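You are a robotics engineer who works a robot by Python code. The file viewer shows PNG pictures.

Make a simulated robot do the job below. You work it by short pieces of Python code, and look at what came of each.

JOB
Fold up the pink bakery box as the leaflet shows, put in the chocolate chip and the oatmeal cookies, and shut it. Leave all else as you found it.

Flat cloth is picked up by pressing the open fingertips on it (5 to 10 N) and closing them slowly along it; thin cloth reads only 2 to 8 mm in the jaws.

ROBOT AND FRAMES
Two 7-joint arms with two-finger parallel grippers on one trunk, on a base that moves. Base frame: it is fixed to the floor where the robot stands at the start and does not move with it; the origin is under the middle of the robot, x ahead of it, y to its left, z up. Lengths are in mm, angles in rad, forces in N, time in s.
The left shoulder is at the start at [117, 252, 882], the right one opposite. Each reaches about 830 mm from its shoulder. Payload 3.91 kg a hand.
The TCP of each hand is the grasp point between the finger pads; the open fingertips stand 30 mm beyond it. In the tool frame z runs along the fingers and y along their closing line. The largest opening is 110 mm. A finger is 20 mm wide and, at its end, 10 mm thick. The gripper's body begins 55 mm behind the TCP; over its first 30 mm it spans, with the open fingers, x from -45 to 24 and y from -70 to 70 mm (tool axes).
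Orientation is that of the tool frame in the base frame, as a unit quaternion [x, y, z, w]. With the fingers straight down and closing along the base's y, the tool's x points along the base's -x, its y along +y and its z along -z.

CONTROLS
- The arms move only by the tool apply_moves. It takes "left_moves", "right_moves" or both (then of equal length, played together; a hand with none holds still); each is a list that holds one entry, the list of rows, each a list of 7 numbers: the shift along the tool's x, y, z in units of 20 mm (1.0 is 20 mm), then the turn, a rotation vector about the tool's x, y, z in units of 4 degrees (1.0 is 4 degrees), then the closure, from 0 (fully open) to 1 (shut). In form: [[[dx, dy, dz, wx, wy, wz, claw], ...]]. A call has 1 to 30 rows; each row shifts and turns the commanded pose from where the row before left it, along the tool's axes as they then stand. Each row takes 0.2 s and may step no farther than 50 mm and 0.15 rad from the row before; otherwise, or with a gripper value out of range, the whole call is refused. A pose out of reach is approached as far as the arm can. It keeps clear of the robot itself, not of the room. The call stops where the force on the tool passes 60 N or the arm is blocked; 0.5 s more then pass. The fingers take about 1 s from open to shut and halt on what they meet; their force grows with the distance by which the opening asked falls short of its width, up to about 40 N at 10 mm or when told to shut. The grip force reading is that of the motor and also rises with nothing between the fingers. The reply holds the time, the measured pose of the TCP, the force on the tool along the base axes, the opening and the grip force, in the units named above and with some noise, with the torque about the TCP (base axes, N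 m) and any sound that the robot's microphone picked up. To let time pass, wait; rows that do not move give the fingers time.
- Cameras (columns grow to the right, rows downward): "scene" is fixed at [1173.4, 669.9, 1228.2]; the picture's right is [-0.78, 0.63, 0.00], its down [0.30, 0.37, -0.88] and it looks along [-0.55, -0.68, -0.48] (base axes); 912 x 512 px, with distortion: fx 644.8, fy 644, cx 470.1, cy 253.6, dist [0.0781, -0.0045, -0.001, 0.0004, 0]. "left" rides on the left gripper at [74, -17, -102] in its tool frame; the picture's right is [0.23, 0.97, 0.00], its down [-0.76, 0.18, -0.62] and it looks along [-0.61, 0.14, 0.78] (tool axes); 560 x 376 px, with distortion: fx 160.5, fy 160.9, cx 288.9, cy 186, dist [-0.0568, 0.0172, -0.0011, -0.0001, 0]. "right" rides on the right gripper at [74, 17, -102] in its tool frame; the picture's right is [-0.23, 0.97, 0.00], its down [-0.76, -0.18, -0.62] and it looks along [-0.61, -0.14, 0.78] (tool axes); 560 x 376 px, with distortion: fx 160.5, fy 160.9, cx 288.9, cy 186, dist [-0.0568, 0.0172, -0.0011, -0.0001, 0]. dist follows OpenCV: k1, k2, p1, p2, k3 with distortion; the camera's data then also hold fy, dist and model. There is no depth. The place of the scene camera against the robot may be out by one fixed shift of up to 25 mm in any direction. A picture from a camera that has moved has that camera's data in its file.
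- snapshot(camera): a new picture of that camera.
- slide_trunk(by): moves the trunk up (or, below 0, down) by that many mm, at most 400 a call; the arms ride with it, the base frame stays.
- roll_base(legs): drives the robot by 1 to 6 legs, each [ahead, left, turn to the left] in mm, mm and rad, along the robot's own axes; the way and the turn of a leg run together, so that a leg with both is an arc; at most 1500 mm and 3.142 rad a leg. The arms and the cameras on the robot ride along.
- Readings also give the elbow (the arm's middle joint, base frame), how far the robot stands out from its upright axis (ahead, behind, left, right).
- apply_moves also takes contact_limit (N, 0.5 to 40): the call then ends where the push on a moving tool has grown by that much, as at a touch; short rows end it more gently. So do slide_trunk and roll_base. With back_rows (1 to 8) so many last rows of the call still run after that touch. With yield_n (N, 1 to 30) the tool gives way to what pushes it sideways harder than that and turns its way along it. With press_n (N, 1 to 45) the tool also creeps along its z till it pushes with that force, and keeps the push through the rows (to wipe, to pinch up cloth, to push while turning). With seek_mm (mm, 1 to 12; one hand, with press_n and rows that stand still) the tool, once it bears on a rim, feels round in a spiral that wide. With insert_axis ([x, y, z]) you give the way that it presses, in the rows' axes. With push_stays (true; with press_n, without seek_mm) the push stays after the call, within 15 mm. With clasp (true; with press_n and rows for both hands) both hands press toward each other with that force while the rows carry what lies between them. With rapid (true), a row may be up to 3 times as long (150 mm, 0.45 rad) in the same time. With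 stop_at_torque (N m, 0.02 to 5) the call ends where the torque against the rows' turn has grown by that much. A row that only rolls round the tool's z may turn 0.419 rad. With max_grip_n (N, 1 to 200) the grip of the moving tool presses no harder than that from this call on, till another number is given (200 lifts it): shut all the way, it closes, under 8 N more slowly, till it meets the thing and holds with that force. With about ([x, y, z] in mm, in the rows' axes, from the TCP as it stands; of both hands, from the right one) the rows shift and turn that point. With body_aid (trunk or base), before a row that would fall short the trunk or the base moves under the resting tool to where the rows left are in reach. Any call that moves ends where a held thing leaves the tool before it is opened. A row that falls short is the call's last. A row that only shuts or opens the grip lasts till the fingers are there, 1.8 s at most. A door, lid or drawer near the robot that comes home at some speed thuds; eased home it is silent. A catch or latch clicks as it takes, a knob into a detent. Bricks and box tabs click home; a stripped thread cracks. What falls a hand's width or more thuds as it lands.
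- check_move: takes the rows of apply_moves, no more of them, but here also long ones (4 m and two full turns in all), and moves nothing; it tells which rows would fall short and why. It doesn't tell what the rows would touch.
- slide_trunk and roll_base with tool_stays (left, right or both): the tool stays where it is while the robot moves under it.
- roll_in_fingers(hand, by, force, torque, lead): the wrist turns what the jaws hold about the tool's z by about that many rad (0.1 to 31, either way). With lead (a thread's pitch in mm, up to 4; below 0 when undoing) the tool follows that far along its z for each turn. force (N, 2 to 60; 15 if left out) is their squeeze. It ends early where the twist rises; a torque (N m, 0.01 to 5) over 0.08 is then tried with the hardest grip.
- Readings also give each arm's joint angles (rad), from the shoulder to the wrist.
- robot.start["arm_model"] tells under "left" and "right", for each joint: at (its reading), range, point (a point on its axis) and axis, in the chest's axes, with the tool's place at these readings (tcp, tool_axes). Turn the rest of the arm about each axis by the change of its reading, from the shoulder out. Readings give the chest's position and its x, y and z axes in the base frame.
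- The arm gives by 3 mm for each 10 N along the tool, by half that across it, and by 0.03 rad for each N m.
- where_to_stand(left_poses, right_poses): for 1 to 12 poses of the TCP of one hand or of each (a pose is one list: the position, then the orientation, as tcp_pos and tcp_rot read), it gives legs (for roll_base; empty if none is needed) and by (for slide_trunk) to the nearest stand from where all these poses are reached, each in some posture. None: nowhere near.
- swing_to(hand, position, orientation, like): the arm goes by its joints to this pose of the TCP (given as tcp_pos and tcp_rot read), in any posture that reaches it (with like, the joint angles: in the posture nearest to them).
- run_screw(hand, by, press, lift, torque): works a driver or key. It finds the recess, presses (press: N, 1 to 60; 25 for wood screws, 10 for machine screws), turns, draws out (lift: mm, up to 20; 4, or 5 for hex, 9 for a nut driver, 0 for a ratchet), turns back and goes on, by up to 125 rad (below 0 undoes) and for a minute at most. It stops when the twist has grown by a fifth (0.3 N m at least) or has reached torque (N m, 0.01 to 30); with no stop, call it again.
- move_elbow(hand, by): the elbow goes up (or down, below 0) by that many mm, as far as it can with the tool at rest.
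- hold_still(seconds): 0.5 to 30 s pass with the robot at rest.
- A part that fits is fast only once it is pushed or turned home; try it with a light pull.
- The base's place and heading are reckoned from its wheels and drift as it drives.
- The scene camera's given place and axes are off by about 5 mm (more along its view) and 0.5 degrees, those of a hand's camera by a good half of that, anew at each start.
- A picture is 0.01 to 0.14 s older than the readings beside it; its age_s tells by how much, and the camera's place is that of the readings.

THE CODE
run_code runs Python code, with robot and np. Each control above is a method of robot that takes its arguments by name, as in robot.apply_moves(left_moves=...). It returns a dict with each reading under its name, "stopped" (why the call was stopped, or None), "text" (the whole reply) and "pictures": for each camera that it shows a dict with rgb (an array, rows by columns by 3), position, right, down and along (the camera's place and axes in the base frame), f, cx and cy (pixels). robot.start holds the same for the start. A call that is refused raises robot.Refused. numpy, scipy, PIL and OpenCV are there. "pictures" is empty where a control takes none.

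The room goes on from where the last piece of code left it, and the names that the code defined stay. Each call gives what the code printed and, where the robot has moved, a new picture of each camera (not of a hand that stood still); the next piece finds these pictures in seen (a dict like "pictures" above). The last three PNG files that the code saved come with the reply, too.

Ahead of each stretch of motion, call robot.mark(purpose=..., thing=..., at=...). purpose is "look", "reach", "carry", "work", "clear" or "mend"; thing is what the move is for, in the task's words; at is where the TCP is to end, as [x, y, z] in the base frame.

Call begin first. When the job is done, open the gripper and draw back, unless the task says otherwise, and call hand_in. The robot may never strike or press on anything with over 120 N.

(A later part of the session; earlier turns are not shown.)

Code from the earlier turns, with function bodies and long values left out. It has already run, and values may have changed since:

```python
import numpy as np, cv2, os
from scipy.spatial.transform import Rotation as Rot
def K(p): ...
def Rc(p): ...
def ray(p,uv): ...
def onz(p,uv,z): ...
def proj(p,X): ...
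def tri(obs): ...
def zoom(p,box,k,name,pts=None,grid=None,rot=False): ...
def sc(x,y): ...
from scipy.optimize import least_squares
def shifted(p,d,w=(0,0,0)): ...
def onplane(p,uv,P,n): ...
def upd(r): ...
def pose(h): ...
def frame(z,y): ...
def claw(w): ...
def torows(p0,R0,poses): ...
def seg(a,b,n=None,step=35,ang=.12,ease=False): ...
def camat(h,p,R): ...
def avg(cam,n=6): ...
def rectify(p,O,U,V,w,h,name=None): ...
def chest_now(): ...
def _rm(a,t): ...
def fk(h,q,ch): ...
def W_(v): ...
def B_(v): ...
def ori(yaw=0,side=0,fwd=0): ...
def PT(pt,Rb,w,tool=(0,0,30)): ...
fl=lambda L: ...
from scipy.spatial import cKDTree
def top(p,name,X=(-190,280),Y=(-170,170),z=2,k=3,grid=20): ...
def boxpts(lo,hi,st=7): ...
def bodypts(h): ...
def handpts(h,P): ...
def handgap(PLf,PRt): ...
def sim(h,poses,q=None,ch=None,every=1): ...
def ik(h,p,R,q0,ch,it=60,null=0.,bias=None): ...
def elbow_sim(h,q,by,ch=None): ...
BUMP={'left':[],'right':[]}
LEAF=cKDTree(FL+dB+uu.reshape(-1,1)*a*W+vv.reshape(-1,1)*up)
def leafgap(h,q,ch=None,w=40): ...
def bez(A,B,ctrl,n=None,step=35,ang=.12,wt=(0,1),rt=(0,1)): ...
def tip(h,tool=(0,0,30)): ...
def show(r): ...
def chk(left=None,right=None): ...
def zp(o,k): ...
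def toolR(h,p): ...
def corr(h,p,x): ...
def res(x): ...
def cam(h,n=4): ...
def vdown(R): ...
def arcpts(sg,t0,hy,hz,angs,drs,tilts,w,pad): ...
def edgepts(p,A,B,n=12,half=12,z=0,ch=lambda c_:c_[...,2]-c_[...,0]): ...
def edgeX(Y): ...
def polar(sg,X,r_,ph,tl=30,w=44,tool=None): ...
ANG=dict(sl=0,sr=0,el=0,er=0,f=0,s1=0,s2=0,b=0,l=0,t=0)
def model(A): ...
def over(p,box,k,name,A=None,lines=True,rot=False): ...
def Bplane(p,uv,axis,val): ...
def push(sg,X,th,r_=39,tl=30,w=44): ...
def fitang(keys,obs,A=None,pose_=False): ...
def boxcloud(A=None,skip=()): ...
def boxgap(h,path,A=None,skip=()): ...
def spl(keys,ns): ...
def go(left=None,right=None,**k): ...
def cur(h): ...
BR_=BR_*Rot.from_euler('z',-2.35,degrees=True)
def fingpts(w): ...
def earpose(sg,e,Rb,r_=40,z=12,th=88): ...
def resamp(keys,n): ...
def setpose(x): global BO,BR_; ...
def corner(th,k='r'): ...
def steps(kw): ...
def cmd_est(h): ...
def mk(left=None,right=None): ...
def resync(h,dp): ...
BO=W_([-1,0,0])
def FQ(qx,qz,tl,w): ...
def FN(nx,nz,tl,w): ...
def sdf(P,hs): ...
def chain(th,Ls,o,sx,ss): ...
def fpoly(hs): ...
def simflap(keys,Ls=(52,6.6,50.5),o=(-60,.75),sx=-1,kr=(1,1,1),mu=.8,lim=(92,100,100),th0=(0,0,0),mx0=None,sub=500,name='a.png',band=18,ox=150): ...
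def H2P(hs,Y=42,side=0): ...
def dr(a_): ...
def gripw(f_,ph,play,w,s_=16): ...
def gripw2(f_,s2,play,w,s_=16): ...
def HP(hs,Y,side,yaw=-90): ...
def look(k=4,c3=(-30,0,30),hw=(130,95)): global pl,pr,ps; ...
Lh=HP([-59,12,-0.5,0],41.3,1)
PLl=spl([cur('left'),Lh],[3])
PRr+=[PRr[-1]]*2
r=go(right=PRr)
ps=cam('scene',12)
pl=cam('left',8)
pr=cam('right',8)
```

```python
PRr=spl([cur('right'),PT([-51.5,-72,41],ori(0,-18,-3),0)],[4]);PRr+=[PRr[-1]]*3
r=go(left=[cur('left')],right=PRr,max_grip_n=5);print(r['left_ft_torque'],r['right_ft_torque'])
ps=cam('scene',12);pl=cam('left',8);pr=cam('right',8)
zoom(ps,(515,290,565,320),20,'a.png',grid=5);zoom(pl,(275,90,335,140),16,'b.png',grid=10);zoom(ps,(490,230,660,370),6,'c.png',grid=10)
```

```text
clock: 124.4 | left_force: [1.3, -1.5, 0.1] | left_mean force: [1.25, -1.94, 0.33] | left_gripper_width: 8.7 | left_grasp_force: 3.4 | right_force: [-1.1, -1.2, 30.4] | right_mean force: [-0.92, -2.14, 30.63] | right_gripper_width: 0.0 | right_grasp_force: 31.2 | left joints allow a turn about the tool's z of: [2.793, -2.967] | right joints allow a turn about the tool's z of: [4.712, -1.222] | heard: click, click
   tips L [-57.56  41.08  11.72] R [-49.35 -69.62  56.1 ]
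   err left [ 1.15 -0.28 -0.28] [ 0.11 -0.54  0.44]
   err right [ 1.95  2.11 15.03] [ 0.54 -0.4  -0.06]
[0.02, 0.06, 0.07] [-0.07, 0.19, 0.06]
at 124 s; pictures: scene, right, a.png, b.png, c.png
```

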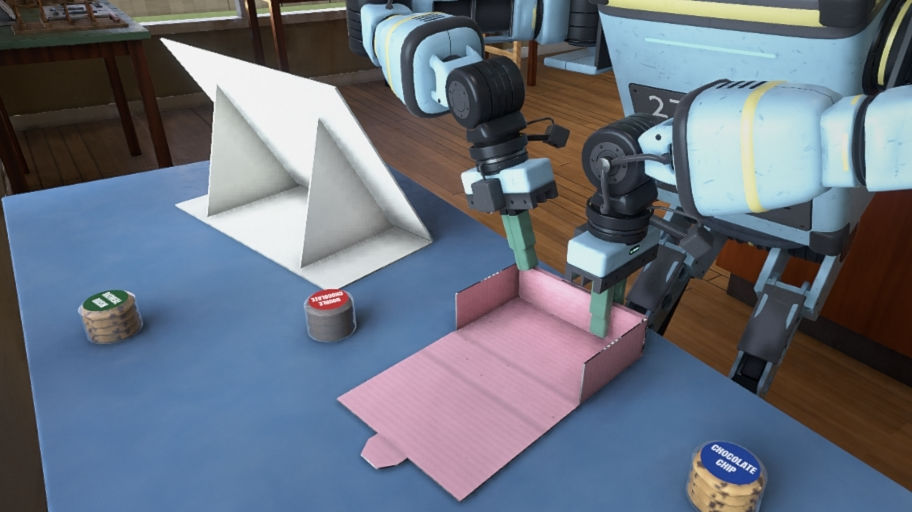

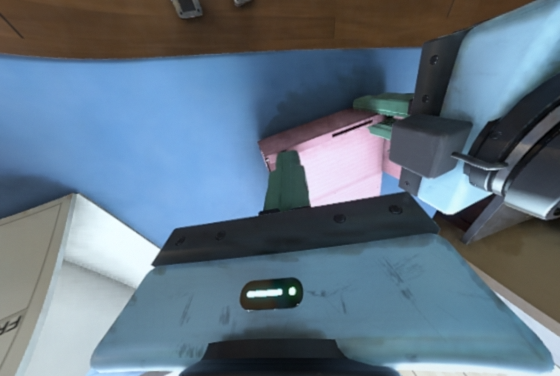

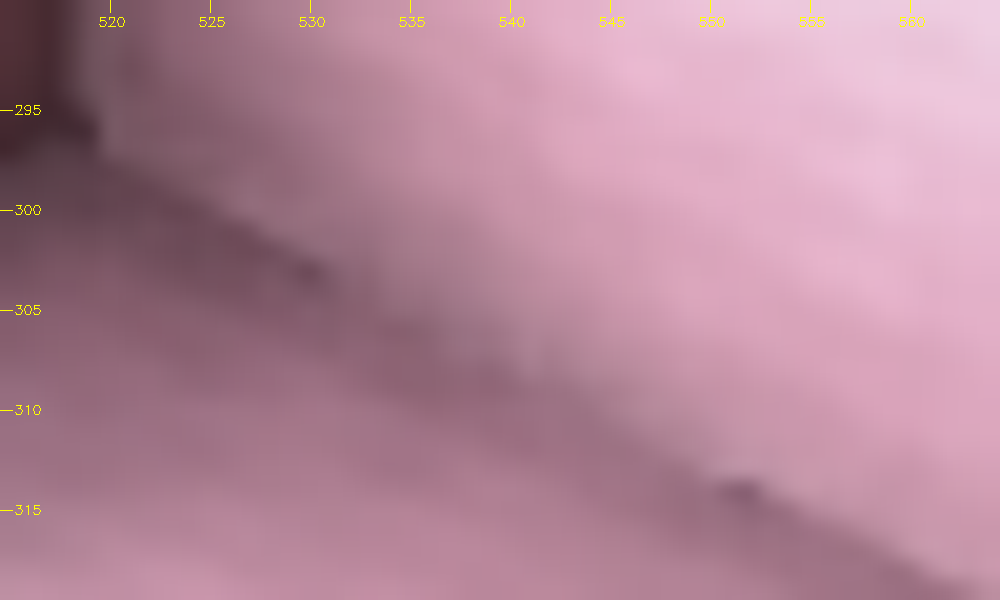

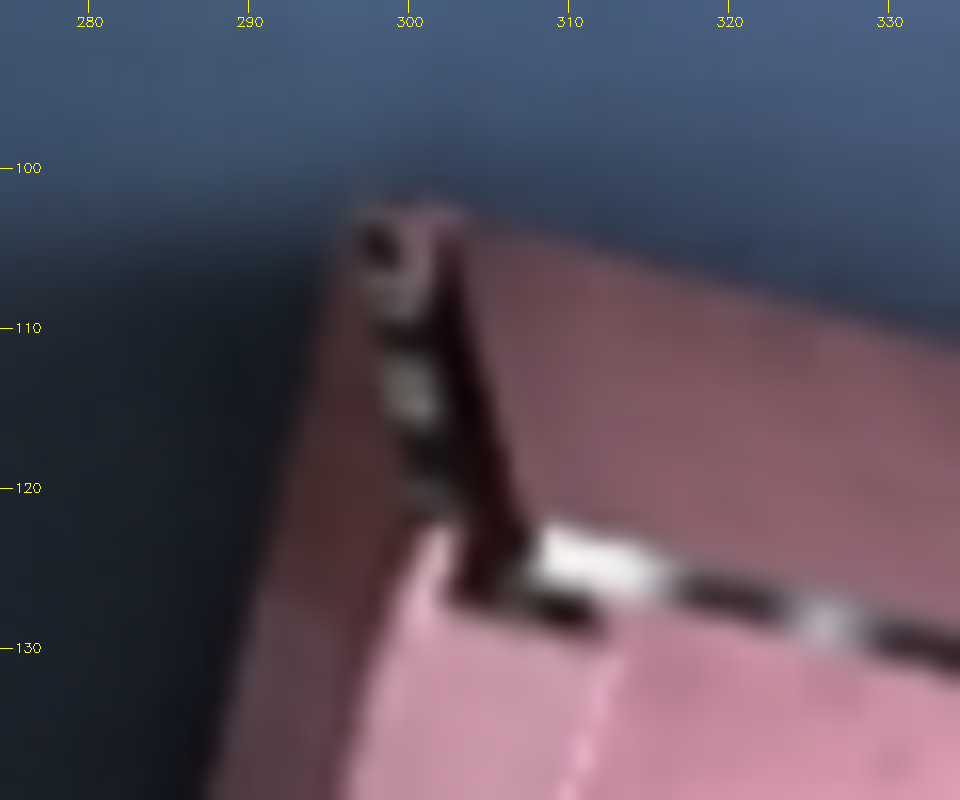

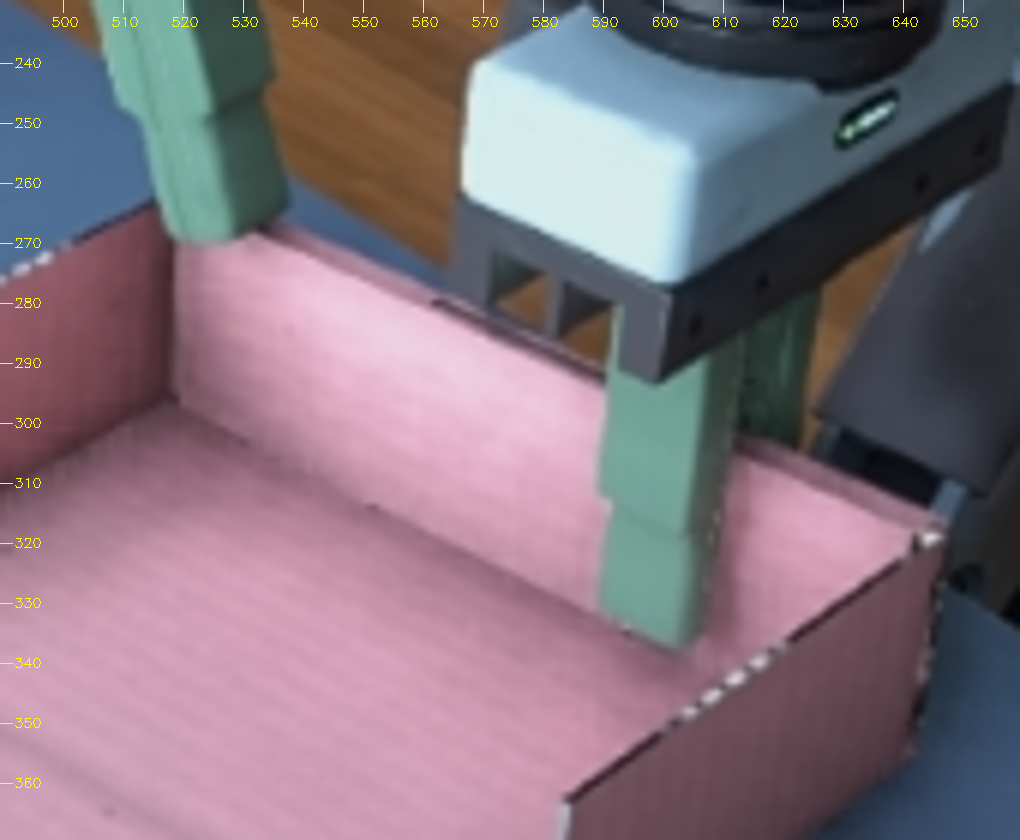

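```python
ANG.update(f=90,s1=90,s2=90,sl=90,sr=89.5,el=90,er=90)
obs=[(pl,'f',1,(302,123)),(pl,'s2',0,(312.3,129.8)),(pl,'sl',3,(308,124.5)),(pl,'f',0,(297.5,102.5)),(ps,'sl',3,(644,319)),(ps,'sl',2,(583.5,363.5)),(ps,'sr',2,(456,293)),(ps,'l',1,(461,501)),(ps,'l',2,(337,400))]
x=fitang(['f','sl','sr'],obs,pose_=True);setpose(x);print(BO,BR_.as_euler('xyz',degrees=True),tip('left'),BUMP)
print((BR_.inv()*pose('left')[1]*ori(-90).inv()).as_rotvec(degrees=True))
def lidpt(b,ph,s): 
    b,ph=np.radians([b,ph]);return np.array([58+53.5*np.cos(b)+s*np.cos(ph),.75+53.5*np.sin(b)+s*np.sin(ph)])
def LG(b,ph,w,fr,s=95,Y=-70,sg=1,dip=0,dn=0):
    "right hand on the lid's side edge; fr=(origin,Rot) of the box"
    p=lidpt(b,ph,s);a=np.radians(ph);d=np.array([np.cos(a),0,np.sin(a)]);n=np.array([-np.sin(a),0,np.cos(a)]);z=np.array([0,1.,0])
    R=fr[1]*Rot.from_euler('x',-dip,degrees=True)*Rot.from_matrix(np.c_[sg*d,np.cross(z,sg*d),z])
    return (fr[0]+fr[1].apply(np.array([p[0],Y,p[1]])+dn*n)-R.apply([0,0,30]),R,w)
F1=(np.array([712.,285,779.5]),Rot.from_euler('z',-95,degrees=True))
F1u=(F1[0]+[0,0,50],F1[1])
for sg in(1,-1):
    print('sg',sg)
    p0,R0,_=cur('right');up=(p0+[0,-10,60],R0,10)
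    if sg==1:
        mids=[(np.array([600,90,950.]),ori(45,0,35),20),(np.array([545,85,870.]),Rot.from_euler('z',-5,degrees=True)*ori(85,0,75),20)]
    else:
        mids=[(np.array([600,90,950.]),ori(-45,0,35),20),(np.array([545,85,870.]),Rot.from_euler('z',-5,degrees=True)*ori(-85,0,75),20)]
    path=seg(cur('right'),up)+seg(up,mids[0])+seg(mids[0],mids[1])+seg(mids[1],LG(0,0,20,F1u,Y=-120,sg=sg))
    q=sim('right',path,every=4)
    q=sim('right',[LG(b,ph,0,F1,sg=sg) for b,ph in[(0,0),(30,30),(60,60),(90,90),(90,108),(55,112),(20,120),(35,90),(60,120),(86,150),(86,166),(90,174)]],q)
```

```text
{'f': np.float64(89.7), 'sl': np.float64(90.0), 'sr': np.float64(88.9), 'dx': np.float64(-1.2), 'dy': np.float64(1.2), 'dyaw': np.float64(1.0)} [-0.   0.1 -0.1  0.5  1.1  0.9  0.8 -0.3  1.6 -1.5  0.4 -0.2 -0.4  0.8  0.7 -0.1  0.9 -1.2]
[703.04 241.41 779.48] [0.   0.   5.78] [-55.64  40.84  11.72] {'left': [], 'right': []}
[-0.89 -0.04 -0.59]
sg 1
  right 0 [ 2.16  0.63 -1.69  2.01 -1.47  1.17 -1.76] 0.0 elbow [ 618. -209. 1089.] leaf [133.  68.  99.]
  right 4 [ 2.31  0.63 -1.7   2.18 -1.56  1.31 -1.77] 0.0 elbow [ 613. -210. 1133.] leaf [159. 121. 115.]
  right 8 [ 2.44  0.59 -1.76  2.4  -1.77  1.46 -1.77] 0.0 elbow [ 610. -198. 1169.] leaf [178. 163. 143.]
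  right 12 [ 2.76  0.31 -2.05  2.51 -1.9   1.41 -1.68] 34.3 elbow [ 590. -116. 1265.] leaf [242. 218. 157.]
  right 16 [ 2.83 -0.4  -2.29  2.51 -1.96  1.51 -1.26] 50.0 elbow [ 535.  106. 1263.] leaf [300. 295. 169.]
  right 20 [ 2.46 -0.4  -2.49  2.51 -2.17  2.01 -1.37] 68.4 elbow [ 588.  107. 1161.] leaf [209. 221. 151.]
  right 22 [ 2.43 -0.4  -2.57  2.43 -2.23  2.01 -1.46] 129.8 elbow [ 592.  106. 1151.] leaf [202. 210. 143.]
  right 0 [ 2.32 -0.4  -2.57  2.25 -2.24  2.01 -1.56] 127.0 elbow [ 598.  107. 1119.] leaf [186. 198. 162.]
  right 1 [ 2.49 -0.4  -2.57  2.37 -2.26  2.01 -2.05] 75.9 elbow [ 587.  106. 1167.] leaf [211. 216. 149.]
  right 2 [ 2.63 -0.4  -2.37  2.35 -2.2   2.01 -2.72] 53.2 elbow [ 569.  108. 1209.] leaf [247. 252. 196.]
  right 3 [ 2.69 -0.4  -2.33  2.4  -2.18  2.01 -3.  ] 155.1 elbow [ 560.  108. 1226.] leaf [262. 266. 206.]
  right 4 [ 2.7  -0.4  -2.39  2.49 -2.19  2.01 -3.  ] 275.6 elbow [ 560.  107. 1227.] leaf [263. 263. 186.]
  right 5 [ 2.67 -0.4  -2.46  2.51 -2.21  2.01 -3.  ] 273.6 elbow [ 565.  106. 1220.] leaf [254. 253. 166.]
  right 6 [ 2.58 -0.4  -2.57  2.51 -2.25  2.01 -3.  ] 311.4 elbow [ 578.  105. 1194.] leaf [231. 230. 139.]
  right 7 [ 2.63 -0.4  -2.42  2.41 -2.21  2.01 -3.  ] 118.1 elbow [ 569.  107. 1210.] leaf [247. 250. 184.]
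  right 8 [ 2.67 -0.4  -2.49  2.51 -2.23  2.01 -3.  ] 331.3 elbow [ 566.  105. 1218.] leaf [252. 249. 158.]
  right 9 [ 2.53 -0.4  -2.57  2.51 -2.17  2.01 -3.  ] 547.5 elbow [ 583.  105. 1180.] leaf [220. 224. 127.]
  right 10 [ 2.57 -0.4  -2.57  2.51 -2.14  2.01 -3.  ] 644.9 elbow [ 579.  105. 1191.] leaf [228. 229. 122.]
  right 11 [ 2.53 -0.4  -2.57  2.51 -2.07  2.01 -3.  ] 693.7 elbow [ 584.  105. 1179.] leaf [219. 223. 115.]
sg -1
  right 0 [ 2.16  0.63 -1.69  2.01 -1.47  1.17 -1.76] 0.0 elbow [ 618. -209. 1089.] leaf [133.  68.  99.]
  right 4 [ 2.3   0.7  -1.7   2.27 -1.67  1.22 -1.24] 0.0 elbow [ 602. -232. 1129.] leaf [169. 131. 123.]
  right 8 [ 2.4   0.64 -1.73  2.51 -1.92  1.47 -0.55] 0.0 elbow [ 606. -214. 1158.] leaf [178. 166. 159.]
  right 12 [ 2.93  0.11 -2.23  2.51 -1.98  1.19  0.33] 58.0 elbow [ 556.  -58. 1312.] leaf [294. 253. 167.]
  right 16 [ 2.71 -0.4  -2.35  2.51 -2.11  1.67  1.26] 68.8 elbow [ 557.  107. 1230.] leaf [266. 268. 177.]
  right 20 [ 2.46 -0.4  -2.5   2.51 -2.18  2.01  1.65] 68.8 elbow [ 588.  107. 1161.] leaf [209. 221. 150.]
  right 22 [ 2.43 -0.4  -2.57  2.43 -2.23  2.01  1.68] 129.8 elbow [ 592.  106. 1151.] leaf [202. 210. 143.]
  right 0 [ 2.32 -0.4  -2.57  2.25 -2.24  2.01  1.58] 126.9 elbow [ 598.  107. 1119.] leaf [186. 198. 162.]
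  right 1 [ 2.49 -0.4  -2.57  2.37 -2.26  2.01  1.09] 75.9 elbow [ 587.  106. 1167.] leaf [211. 216. 149.]
  right 2 [ 2.63 -0.4  -2.37  2.35 -2.2   2.01  0.42] 53.3 elbow [ 569.  108. 1209.] leaf [247. 252. 196.]
  right 3 [ 2.61 -0.4  -2.23  2.16 -2.23  2.01 -0.35] 53.2 elbow [ 568.  110. 1207.] leaf [247. 261. 248.]
  right 4 [ 2.55 -0.4  -2.2   2.07 -2.3   2.01 -0.77] 61.2 elbow [ 575.  112. 1190.] leaf [234. 254. 266.]
  right 5 [ 2.55 -0.4  -2.25  2.13 -2.28  2.01 -0.75] 61.3 elbow [ 576.  111. 1190.] leaf [233. 250. 247.]
  right 6 [ 2.46 -0.4  -2.33  2.1  -2.34  2.01 -0.87] 71.7 elbow [ 586.  110. 1162.] leaf [213. 231. 234.]
  right 7 [ 2.59 -0.4  -2.33  2.26 -2.23  2.01 -0.2 ] 57.2 elbow [ 572.  109. 1200.] leaf [240. 250. 212.]
  right 8 [ 2.51 -0.4  -2.24  2.07 -2.32  2.01 -0.95] 65.4 elbow [ 579.  111. 1180.] leaf [226. 246. 259.]
  right 9 [ 2.27 -0.4  -2.21  1.83 -2.56  2.01 -1.71] 82.2 elbow [ 594.  113. 1111.] leaf [189. 219. 296.]
  right 10 [ 2.13 -0.4  -2.23  1.72 -2.7   2.01 -2.07] 84.6 elbow [ 596.  113. 1067.] leaf [172. 205. 297.]
  right 11 [ 2.03 -0.4  -2.23  1.64 -2.81  2.01 -2.28] 83.4 elbow [ 593.  113. 1038.] leaf [164. 199. 304.]
at 124 s; pictures: none, as the robot has not moved
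```

```python
def LG(b,ph,w,fr,al=50,s=92,Y=-66,sg=1,back=0,dn=0):
    "hand in the lid's plane, its wrist al deg from the lid's direction toward -Y; sg=1: camera on the tab side"
    p=lidpt(b,ph,s);a,al=np.radians([ph,al]);d=np.array([np.cos(a),0,np.sin(a)]);n=np.array([-np.sin(a),0,np.cos(a)]);ey=np.array([0,1.,0])
    z=-d*np.cos(al)+ey*np.sin(al);x=sg*(d*np.sin(al)+ey*np.cos(al));R=fr[1]*Rot.from_matrix(np.c_[x,np.cross(z,x),z])
    return (fr[0]+fr[1].apply(np.array([p[0],Y,p[1]])+dn*n)-R.apply([0,0,30+back]),R,w)
def pitched(fr,th,up=0):
    R=fr[1]*Rot.from_euler('y',-th,degrees=True);return (fr[0]+fr[1].apply([-60.75,0,0])-R.apply([-60.75,0,0])+[0,0,up],R)
GA=(B_(pose('left')[0]),BR_.inv()*pose('left')[1])     # left TCP in the box
def AP(fr,w=0): return (fr[0]+fr[1].apply(GA[0]),fr[1]*GA[1],w)
F1=(np.array([775.,275,779.5]),Rot.from_euler('z',-85,degrees=True))
Fp=pitched(F1,40,25)
pa=seg(cur('left'),AP(Fp));q=sim('left',pa,every=4);sim('left',seg(AP(Fp),AP(F1)),q,every=3)
for al in(45,60):
    print(al)
    p0,R0,_=cur('right');up=(p0+[0,-10,60],R0,10)
    q=sim('right',seg(cur('right'),up)+seg(up,LG(0,0,30,Fp,al,sg=-1,back=50)),every=3)
    L=[LG(b,ph,0,pitched(F1,th,u),al,sg=-1) for b,ph,th,u in[(0,0,40,25),(30,30,25,12),(60,60,10,3),(90,90,0,0),(90,108,0,0),(55,112,0,0),(15,115,0,0),(35,90,0,0)]]
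    q=sim('right',L,q);print([int(handgap(AP(F1),p)) for p in L[3:]])
```

```text
left 0 [ 2.18  0.43 -1.86  1.93  1.52 -1.25 -0.19] 0.0 elbow [ 565.  578. 1094.] leaf [580. 327. 289.]
  left 4 [ 2.16  0.57 -1.84  1.89  1.47 -1.07 -0.75] 0.0 elbow [ 543.  617. 1086.] leaf [603. 372. 307.]
  left 8 [ 2.09  0.66 -1.77  1.76  1.62 -0.92 -1.46] 0.0 elbow [ 525.  642. 1068.] leaf [611. 417. 324.]
  left 12 [ 1.96  0.66 -1.61  1.48  1.92 -0.97 -2.28] 0.0 elbow [ 522.  641. 1038.] leaf [609. 458. 355.]
  left 14 [ 1.91  0.61 -1.52  1.29  2.05 -1.08 -2.68] 0.0 elbow [ 530.  627. 1023.] leaf [603. 476. 376.]
  left 0 [ 1.96  0.57 -1.58  1.3   1.97 -1.11 -2.59] 0.0 elbow [ 540.  617. 1036.] leaf [599. 454. 362.]
  left 3 [ 2.09  0.41 -1.75  1.26  1.78 -1.23 -2.36] 0.0 elbow [ 568.  571. 1068.] leaf [570. 382. 324.]
  left 5 [ 2.14  0.27 -1.84  1.19  1.71 -1.34 -2.27] 0.0 elbow [ 584.  528. 1080.] leaf [529. 330. 297.]
45
  right 0 [ 2.16  0.63 -1.69  2.01 -1.47  1.17 -1.76] 0.0 elbow [ 618. -209. 1089.] leaf [133.  68.  99.]
  right 3 [ 2.23  0.78 -1.63  2.18 -1.56  1.1  -1.63] 0.0 elbow [ 592. -254. 1109.] leaf [172. 108.  97.]
  right 6 [ 2.24  0.96 -1.6   2.39 -1.88  0.97 -1.37] 0.0 elbow [ 554. -300. 1106.] leaf [209. 147.  95.]
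  right 9 [ 2.3   1.09 -1.67  2.51 -2.27  0.86 -1.06] 12.9 elbow [ 520. -331. 1111.] leaf [245. 175.  95.]
  right 10 [ 2.5   1.1  -1.9   2.51 -2.44  0.76 -0.89] 28.9 elbow [ 509. -334. 1137.] leaf [267. 177.  88.]
  right 0 [ 2.38  0.98 -1.89  2.47 -2.64  0.83 -0.74] 0.0 elbow [ 545. -306. 1127.] leaf [227. 150.  83.]
  right 1 [ 2.49  0.8  -1.94  2.43 -2.47  1.01 -0.87] 0.0 elbow [ 574. -262. 1164.] leaf [215. 159.  97.]
  right 2 [ 2.54  0.55 -1.97  2.35 -2.33  1.19 -0.93] 0.0 elbow [ 605. -190. 1193.] leaf [194. 159. 125.]
  right 3 [ 2.58  0.18 -1.98  2.14 -2.09  1.38 -1.06] 0.0 elbow [ 618.  -71. 1221.] leaf [187. 169. 190.]
  right 4 [ 2.61 -0.08 -2.01  1.92 -1.9   1.51 -1.25] 0.0 elbow [ 604.   14. 1228.] leaf [202. 203. 242.]
  right 5 [ 2.61 -0.06 -2.06  1.96 -1.91  1.52 -1.26] 0.0 elbow [ 606.    9. 1226.] leaf [199. 196. 222.]
  right 6 [ 2.56 -0.08 -2.14  1.97 -1.96  1.53 -1.23] 0.0 elbow [ 612.   15. 1210.] leaf [185. 182. 205.]
  right 7 [ 2.6   0.27 -2.1   2.24 -2.19  1.32 -1.  ] 0.0 elbow [ 616. -102. 1222.] leaf [192. 160. 146.]
[79, 73, 77, 82, 102]
60
  right 0 [ 2.16  0.63 -1.69  2.01 -1.47  1.17 -1.76] 0.0 elbow [ 618. -209. 1089.] leaf [133.  68.  99.]
  right 3 [ 2.24  0.75 -1.65  2.19 -1.6   1.11 -1.58] 0.0 elbow [ 597. -246. 1111.] leaf [167. 109. 102.]
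  right 6 [ 2.24  0.88 -1.64  2.41 -2.    1.05 -1.23] 0.0 elbow [ 572. -280. 1109.] leaf [192. 150. 106.]
  right 9 [ 2.47  0.89 -1.92  2.51 -2.43  0.97 -0.8 ] 27.3 elbow [ 558. -287. 1152.] leaf [226. 172. 105.]
  right 12 [ 2.4   0.85 -1.95  2.51 -2.86  1.15 -0.51] 68.1 elbow [ 571. -276. 1139.] leaf [207. 161.  93.]
  right 0 [ 1.51  0.79 -1.06  2.51 -2.86  1.34 -1.12] 18.0 elbow [ 553. -263.  950.] leaf [128. 113.  95.]
  right 1 [ 1.8   0.73 -1.38  2.51 -2.86  1.53 -1.1 ] 0.0 elbow [ 591. -240. 1003.] leaf [118. 107. 110.]
  right 2 [ 1.86  0.54 -1.49  2.42 -2.84  1.73 -1.24] 0.0 elbow [ 620. -184. 1009.] leaf [ 89.  82. 135.]
  right 3 [ 1.95  0.25 -1.59  2.22 -2.76  1.95 -1.4 ] 0.0 elbow [ 644.  -90. 1026.] leaf [ 64.  65. 195.]
  right 4 [ 2.14  0.04 -1.76  2.04 -2.54  2.   -1.44] 0.0 elbow [ 646.  -19. 1083.] leaf [ 85. 106. 235.]
  right 5 [ 2.15  0.08 -1.82  2.08 -2.54  2.01 -1.45] 0.0 elbow [ 647.  -32. 1085.] leaf [ 84.  98. 214.]
  right 6 [ 2.11  0.09 -1.91  2.08 -2.59  2.   -1.43] 0.0 elbow [ 648.  -37. 1071.] leaf [ 77.  87. 196.]
  right 7 [ 2.1   0.38 -1.8   2.31 -2.72  1.82 -1.22] 0.0 elbow [ 643. -130. 1068.] leaf [ 91.  81. 151.]
[81, 74, 79, 84, 103]
at 124 s; pictures: none, as the robot has not moved
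```

```python
AL=38
F1=(np.array([772.,278,779.5]),Rot.from_euler('z',-85,degrees=True));Fp=pitched((F1[0]+[0,22,0],F1[1]),42,30)
def cyl(c,r=34,h=44):
    a=np.linspace(0,2*np.pi,40);return np.vstack([np.c_[c[0]+rr*np.cos(a),c[1]+rr*np.sin(a),0*a+779.5+z] for rr,z in[(r,0),(r,11),(r,22),(r,33),(r,h),(r*.66,h),(r*.33,h)]])
PK={'chip':cyl((740,493)),'dbl':cyl((882,58)),'oat':cyl((1080,-107))}
def frameA(P):
    R=P[1]*GA[1].inv();return (P[0]-R.apply(GA[0]),R)
def cloudB(A=None): return BR_.inv().apply(boxcloud(A).data-BO)
CB=cloudB()
Fm=pitched((np.array([735.,268,779.5]),Rot.from_euler('z',-14,degrees=True)),13,22)
PLl=[cur('left')]*3+spl([cur('left'),AP(Fm),AP(Fp)],[5,12])
p0,R0,_=cur('right');pre=LG(0,0,30,Fp,AL,sg=-1,back=55)
PRr=spl([cur('right'),(p0+[-4,-8,50],R0,5),(p0+[-12,-18,95],Rot.from_rotvec((pre[1]*R0.inv()).as_rotvec()*.3)*R0,20),pre],[4,4,9])
for i,(a,b) in enumerate(zip(PLl,PRr)):
    fr=frameA(a);C=fr[0]+fr[1].apply(CB);T=cKDTree(C);hl=handpts('left',a)
    print(i,'box-R',int(T.query(handpts('right',b))[0].min()),'dbl',int(T.query(PK['dbl'])[0].min()),'chip',int(T.query(PK['chip'])[0].min()),'leaf',int(LEAF.query(C)[0].min()),'zmin',round(C[:,2].min()-779.5,1),'L-chip',int(cKDTree(hl).query(PK['chip'])[0].min()),'Lz',int(hl[:,2].min()-779.5),'hands',int(handgap(a,b)))
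sim('left',PLl,every=4);sim('right',PRr,every=4);chk(left=PLl,right=PRr)
```

```text
0 box-R 0 dbl 73 chip 121 leaf 196 zmin -1.9 L-chip 146 Lz 11 hands 29
1 box-R 10 dbl 73 chip 121 leaf 196 zmin -1.9 L-chip 146 Lz 11 hands 28
2 box-R 22 dbl 73 chip 121 leaf 196 zmin -1.9 L-chip 146 Lz 11 hands 26
3 box-R 29 dbl 70 chip 118 leaf 204 zmin 6.5 L-chip 138 Lz 17 hands 36
4 box-R 37 dbl 65 chip 114 leaf 211 zmin 12.2 L-chip 132 Lz 22 hands 48
5 box-R 47 dbl 60 chip 108 leaf 214 zmin 17.2 L-chip 126 Lz 27 hands 61
6 box-R 58 dbl 57 chip 102 leaf 215 zmin 21.0 L-chip 121 Lz 30 hands 78
7 box-R 70 dbl 55 chip 94 leaf 216 zmin 22.9 L-chip 116 Lz 32 hands 95
8 box-R 81 dbl 56 chip 85 leaf 217 zmin 22.6 L-chip 108 Lz 32 hands 114
9 box-R 91 dbl 60 chip 77 leaf 210 zmin 22.8 L-chip 98 Lz 32 hands 134
10 box-R 97 dbl 68 chip 71 leaf 196 zmin 23.3 L-chip 90 Lz 32 hands 152
11 box-R 101 dbl 78 chip 67 leaf 178 zmin 24.2 L-chip 84 Lz 32 hands 164
12 box-R 105 dbl 91 chip 65 leaf 159 zmin 25.1 L-chip 64 Lz 32 hands 176
13 box-R 112 dbl 106 chip 65 leaf 142 zmin 25.6 L-chip 45 Lz 32 hands 190
14 box-R 114 dbl 120 chip 67 leaf 129 zmin 26.0 L-chip 31 Lz 33 hands 203
15 box-R 97 dbl 134 chip 72 leaf 124 zmin 26.7 L-chip 25 Lz 33 hands 217
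16 box-R 75 dbl 147 chip 77 leaf 128 zmin 27.4 L-chip 20 Lz 33 hands 231
  left 0 [ 2.18  0.4  -1.86  1.93  1.55 -1.28 -0.07] 0.0 elbow [ 569.  568. 1095.] leaf [571. 316. 282.]
  left 4 [ 2.22  0.47 -1.88  1.98  1.47 -1.26 -0.19] 0.0 elbow [ 559.  588. 1106.] leaf [589. 339. 302.]
  left 8 [ 2.25  0.6  -1.9   2.02  1.33 -1.14 -0.52] 0.0 elbow [ 536.  626. 1110.] leaf [609. 383. 328.]
  left 12 [ 2.22  0.73 -1.9   1.94  1.35 -0.91 -1.07] 0.0 elbow [ 509.  660. 1099.] leaf [614. 432. 347.]
  left 16 [ 2.1   0.78 -1.79  1.68  1.82 -0.79 -2.03] 0.0 elbow [ 499.  671. 1070.] leaf [614. 481. 377.]
  left 19 [ 1.95  0.66 -1.6   1.29  2.17 -1.07 -2.78] 0.0 elbow [ 521.  642. 1035.] leaf [610. 505. 405.]
  right 0 [ 2.13  0.62 -1.71  2.   -1.5   1.15 -1.76] 0.0 elbow [ 620. -206. 1081.] leaf [127.  62.  99.]
  right 4 [ 2.21  0.66 -1.65  2.06 -1.43  1.2  -1.73] 0.0 elbow [ 612. -220. 1105.] leaf [148.  87. 104.]
  right 8 [ 2.26  0.82 -1.6   2.28 -1.65  1.06 -1.5 ] 0.0 elbow [ 583. -265. 1115.] leaf [183. 134. 114.]
  right 12 [ 2.27  0.95 -1.55  2.42 -1.87  0.98 -1.3 ] 0.0 elbow [ 556. -297. 1116.] leaf [212. 168. 118.]
  right 16 [ 2.24  1.05 -1.49  2.5  -2.16  0.92 -1.11] 0.0 elbow [ 531. -322. 1107.] leaf [232. 186. 115.]
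every row is in reach
at 124 s; pictures: scene
```

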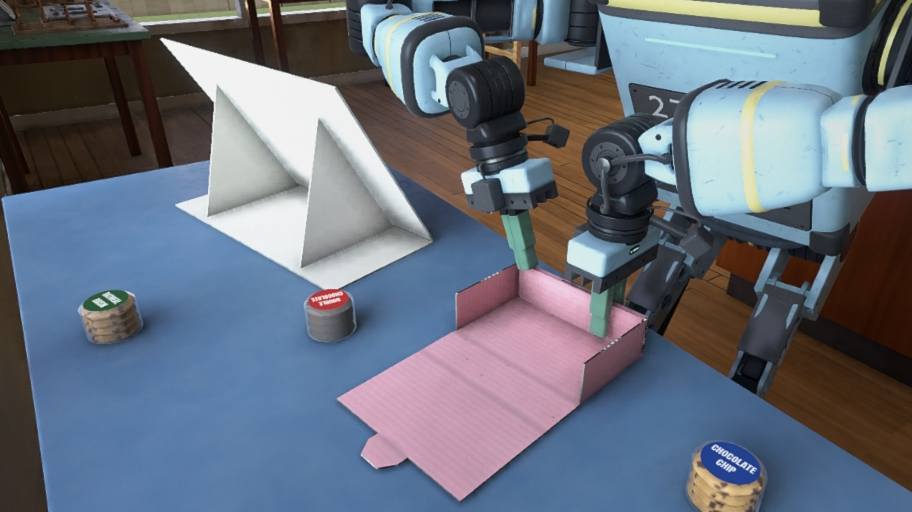

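```python
Fp=pitched((F1[0]+[5,25,0],F1[1]),42,46)
PLl=[cur('left')]*3+spl([cur('left'),AP(Fm),AP(Fp)],[5,12])
pre=LG(0,0,30,Fp,AL,sg=-1,back=55)
PRr=spl([cur('right'),(p0+[-4,-12,50],R0,5),(p0+[-12,-22,95],Rot.from_rotvec((pre[1]*R0.inv()).as_rotvec()*.3)*R0,20),pre],[4,4,12])
g=[]
for a,b in zip(PLl,PRr):
    fr=frameA(a);C=fr[0]+fr[1].apply(CB);T=cKDTree(C);g.append([T.query(handpts('right',b))[0].min(),T.query(PK['dbl'])[0].min(),cKDTree(handpts('left',a)).query(PK['chip'])[0].min(),handgap(a,b)])
g=np.array(g);print(g[2:].min(0),g[-1])
if g[2:].min()>18 and chk(left=PLl,right=PRr):
    robot.mark(purpose='carry',thing='pink bakery box',at=[float(v) for v in PLl[-1][0]])
    r=go(left=PLl,right=PRr,max_grip_n=22)
    BO,BR_=frameA(pose('left'))
    ps=cam('scene');pl=cam('left');pr=cam('right');over(ps,(300,100,700,420),3,'a.png');over(pr,(100,0,460,260),3,'c.png')
```

```text
[22.47 55.92 25.83 29.38] [ 26.6  189.6   25.83 260.89]
every row is in reach
clock: 128.9 | left_force: [0.3, 0.1, -0.2] | left_gripper_width: 8.3 | left_grasp_force: 19.2 | right_force: [0.3, -0.2, -0.4] | right_gripper_width: 30.0 | right_grasp_force: 0.1 | left joints allow a turn about the tool's z of: [0.175, -6.109] | right joints allow a turn about the tool's z of: [4.887, -2.269]
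   tips L [120.96 121.52  59.62] R [ -23.85 -112.1   250.01]
   err left [-0.81  3.44  1.49] [ 0.06 -0.1   0.64]
   err right [-1.63  0.08 -2.49] [ 0.21 -0.14 -0.3 ]
at 129 s; pictures: scene, right, left, a.png, c.png
```

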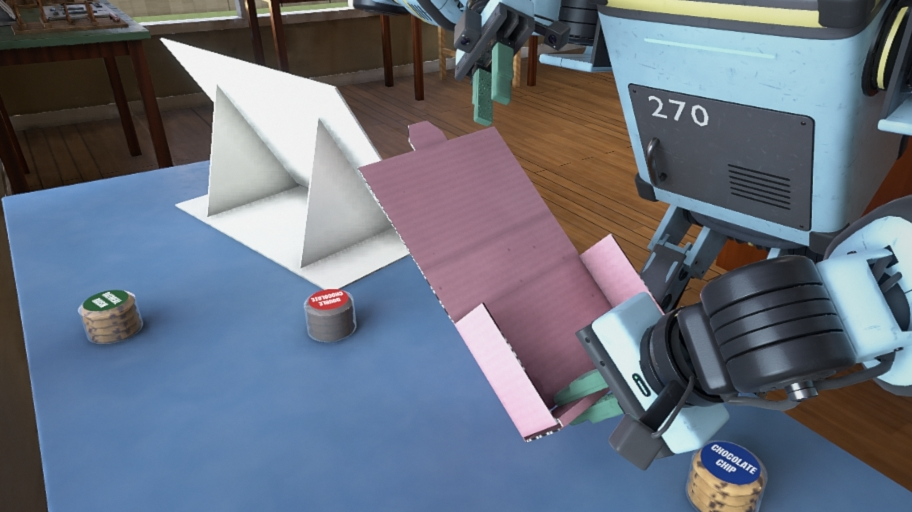

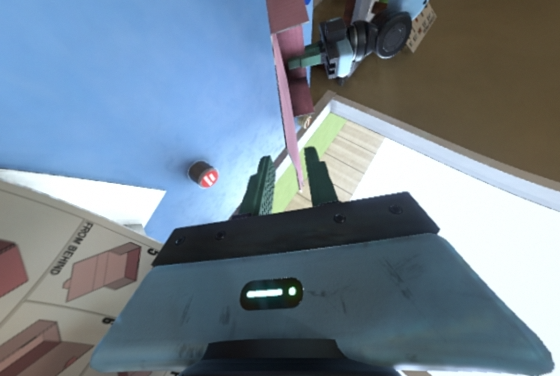

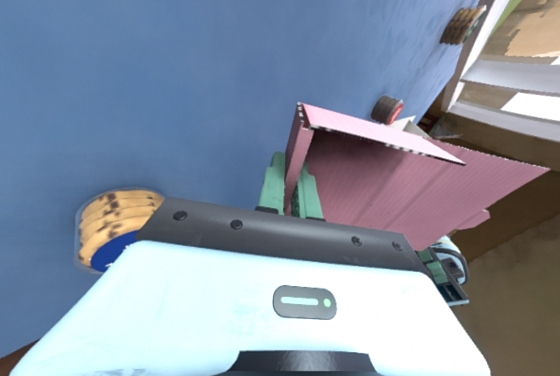

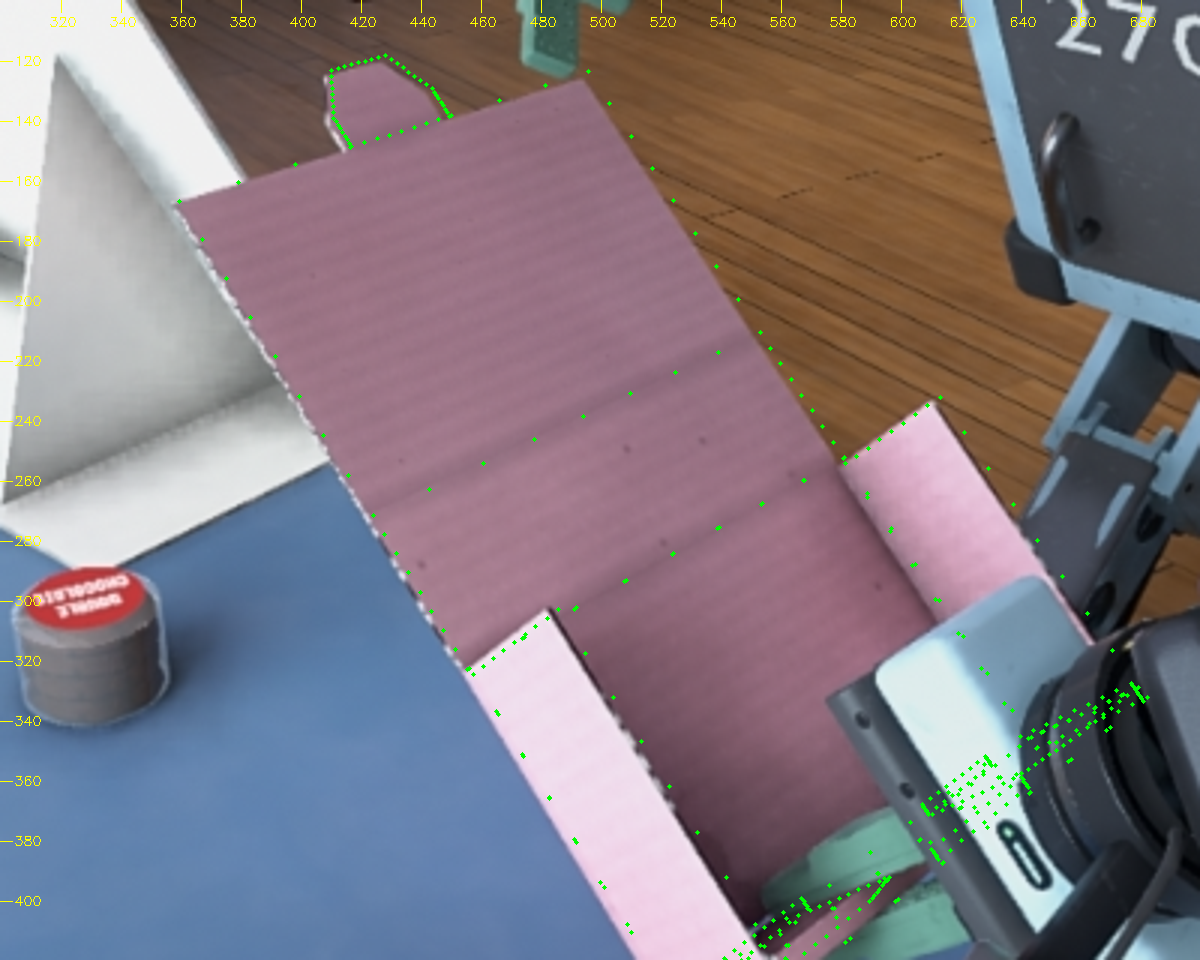

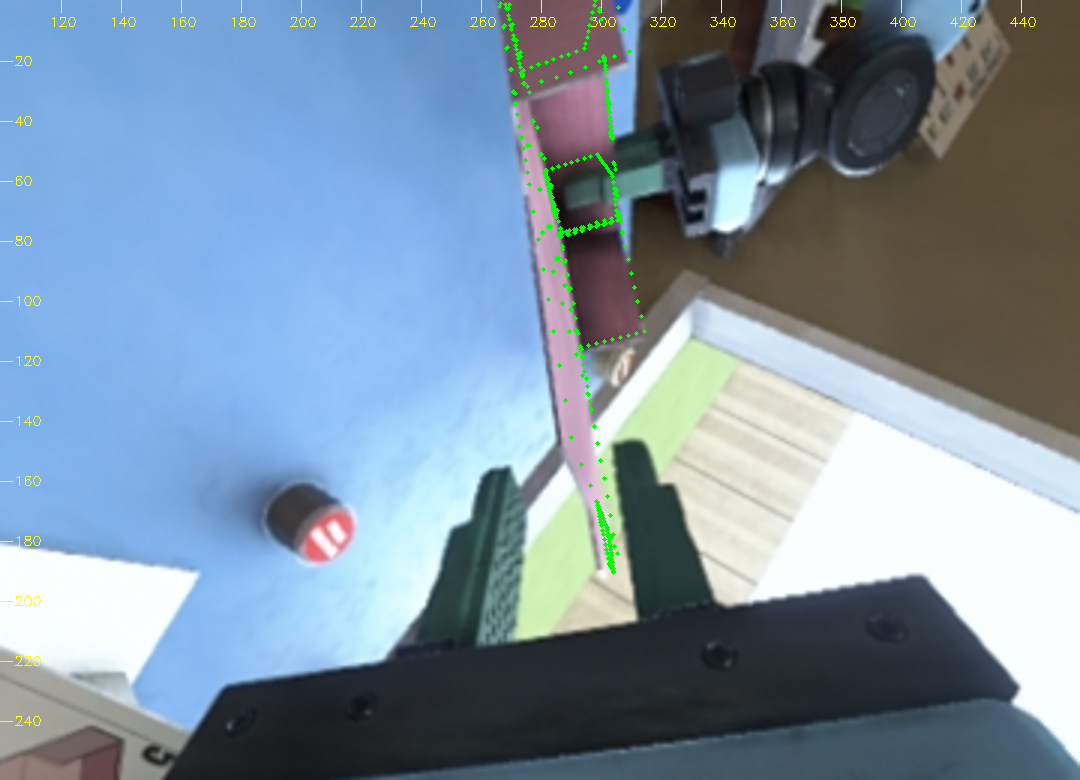

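```python
def fit6(keys,obs,A=None,wp=.15,wr=.3):
    A=dict(A or ANG);n=len(keys)
    def rs(x):
        A.update(zip(keys,x));M=model(A);out=[];R=Rot.from_rotvec(x[n+3:],degrees=True)
        for p,pan,i,uv in obs: out+=list(proj(p,W_(R.apply(M[pan][i])+x[n:n+3]))[0]-uv)
        return np.r_[out,wp*x[n:n+3],wr*x[n+3:]]
    f_=least_squares(rs,[A[k] for k in keys]+[0.]*6);x=f_.x;print(dict(zip(keys,x[:n].round(1))),x[n:].round(1),f_.fun[:-6].round(1))
    return x[:n],(W_(x[n:n+3]),BR_*Rot.from_rotvec(x[n+3:],degrees=True))
zoom(pr,(250,0,330,200),5,'c.png',grid=10)
obs=[(ps,'l',1,(357.5,167.5)),(ps,'l',2,(493.5,126)),(ps,'sr',2,(610.5,233.5)),(ps,'sr',1,(578.5,255)),(ps,'sl',2,(482.5,302.5)),(ps,'sl',1,(454.5,323)),(pr,'l',2,(286,147)),(pr,'sr',2,(308,20)),(pr,'sr',1,(271,33)),(pr,'sl',2,(314,112)),(pr,'sl',1,(293,117)),(pl,'l',1,(550,170)),(pl,'sl',2,(465,163)),(pl,'f',0,(297.5,102.5))]
a,fr=fit6(['b'],obs)
print(fr[0]-Fp[0],(Fp[1].inv()*fr[1]).as_rotvec(degrees=True))
X=tri([(ps,(493.5,126)),(pr,(286,147))]);print(X,Fp[1].inv().apply(X[0]-Fp[0]))
print('corner in right tool',pose('right')[1].inv().apply(X[0]-pose('right')[0]))
```

```text
{'b': np.float64(-1.2)} [ 1.1  1.6 -2.9 -0.5 -0.3 -0.5] [-1.2  0.7  0.3 -0.5  0.3 -0.3  0.9  0.  -1.1  0.9 -1.   1.3 -0.2 -0.4 -0.  -1.3 -1.3 -1.3 -0.9 -0.8 -1.3 -0.6  0.8 -1.2  0.4  2.2  1.8 -0. ]
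[ 1.5   0.37 -0.12] [ 0.05 -0.27 -0.05]
(array([ 701.7 ,  143.08, 1015.57]), [0.21904562401776187, 0.21904562401788957]) [225.09 -88.95  -1.6 ]
corner in right tool [ 2.75 -0.64 53.5 ]
at 129 s; pictures: c.png
```

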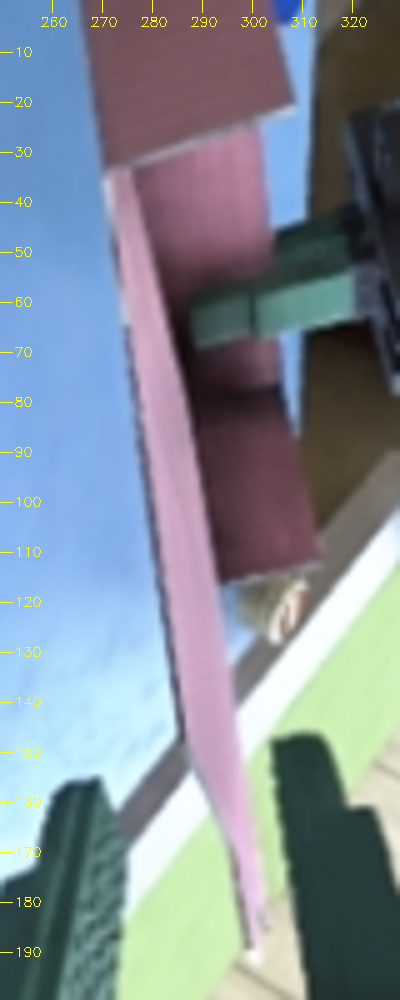

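```python
def FR(u):  # u: 0 tipped up .. 1 flat on the table
    return pitched((F1[0]+np.array([5,25,0])*(1-u),F1[1]),42*(1-u),46*(1-u)**1.3)
PRr=spl([cur('right'),LG(0,0,22,Fp,AL,sg=-1,back=22,dn=-1),LG(0,0,5,Fp,AL,sg=-1,dn=-1)],[3,3]);PLl=[cur('left')]*6
t=np.linspace(0,1,17)[1:];e=t*t*(3-2*t)
for u in e:
    ph=107*u;b=min(ph,90.5);uu=min(1,ph/92);uu=np.sin(uu*np.pi/2)**1.3
    PLl.append(AP(FR(uu)));PRr.append(LG(b,ph,4.5,FR(uu),AL,sg=-1))
A_=dict(ANG,b=90.5,l=16.5);C=F1[0]+F1[1].apply(cloudB(A_));C=C[C[:,2]>850]
print('lid to left hand',cKDTree(C).query(handpts('left',AP(F1,8)))[0].min(),'L-chip',min(cKDTree(handpts('left',a)).query(PK['chip'])[0].min() for a in PLl),'hands',min(handgap(a,b) for a,b in zip(PLl,PRr)))
sim('right',PRr,every=5)
if chk(left=PLl,right=PRr):
    robot.mark(purpose='work',thing='back wall and lid of the pink bakery box',at=[float(v) for v in PRr[-1][0]])
    BO,BR_=F1
    r=go(left=PLl,right=PRr);print(r['left_ft_torque'],r['right_ft_torque']);ANG.update(b=90.5,l=16.5)
    ps=cam('scene');pl=cam('left');pr=cam('right');over(ps,(350,150,700,470),3,'a.png');over(pr,(100,0,460,260),3,'c.png');over(pl,(200,40,560,300),3,'b.png')
```

```text
lid to left hand 6.5374041543894945 L-chip 25.833944709860962 hands 71.9580838515323
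  right 0 [ 2.25  1.   -1.47  2.45 -2.13  0.93 -1.12] 0.0 elbow [ 545. -311. 1111.] leaf [220. 179. 114.]
  right 5 [ 2.19  0.9  -1.51  2.36 -2.24  0.92 -1.09] 0.0 elbow [ 571. -285. 1099.] leaf [189. 146. 107.]
  right 10 [ 2.26  0.81 -1.57  2.35 -2.19  1.08 -1.16] 0.0 elbow [ 587. -262. 1115.] leaf [180. 148. 110.]
  right 15 [ 2.3   0.52 -1.7   2.25 -2.17  1.38 -1.21] 0.0 elbow [ 629. -176. 1134.] leaf [141. 124. 141.]
  right 20 [ 2.4   0.03 -1.79  1.88 -1.94  1.69 -1.39] 0.0 elbow [ 635.  -16. 1169.] leaf [138. 144. 241.]
  right 21 [ 2.4   0.01 -1.8   1.86 -1.93  1.7  -1.4 ] 0.0 elbow [ 634.  -10. 1169.] leaf [139. 147. 245.]
every row is in reach
clock: 133.8 | left_force: [-0.4, 0.1, -0.5] | left_gripper_width: 8.3 | left_grasp_force: 19.3 | right_force: [-0.4, -0.6, 0.0] | right_gripper_width: 6.0 | right_grasp_force: 0.5 | left joints allow a turn about the tool's z of: [0.698, -5.411] | right joints allow a turn about the tool's z of: [4.538, -1.571]
   tips L [-56.92  42.49  13.1 ] R [ 31.39 -65.03 141.59]
   err left [-1.43  1.43  1.38] [ 0.42 -0.29  0.07]
   err right [ 0.6   1.03 -0.64] [-0.01 -0.02 -0.48]
[-0.08, -0.01, -0.11] [-0.01, 0.01, 0.02]
at 134 s; pictures: scene, right, left, a.png, c.png, b.png
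```

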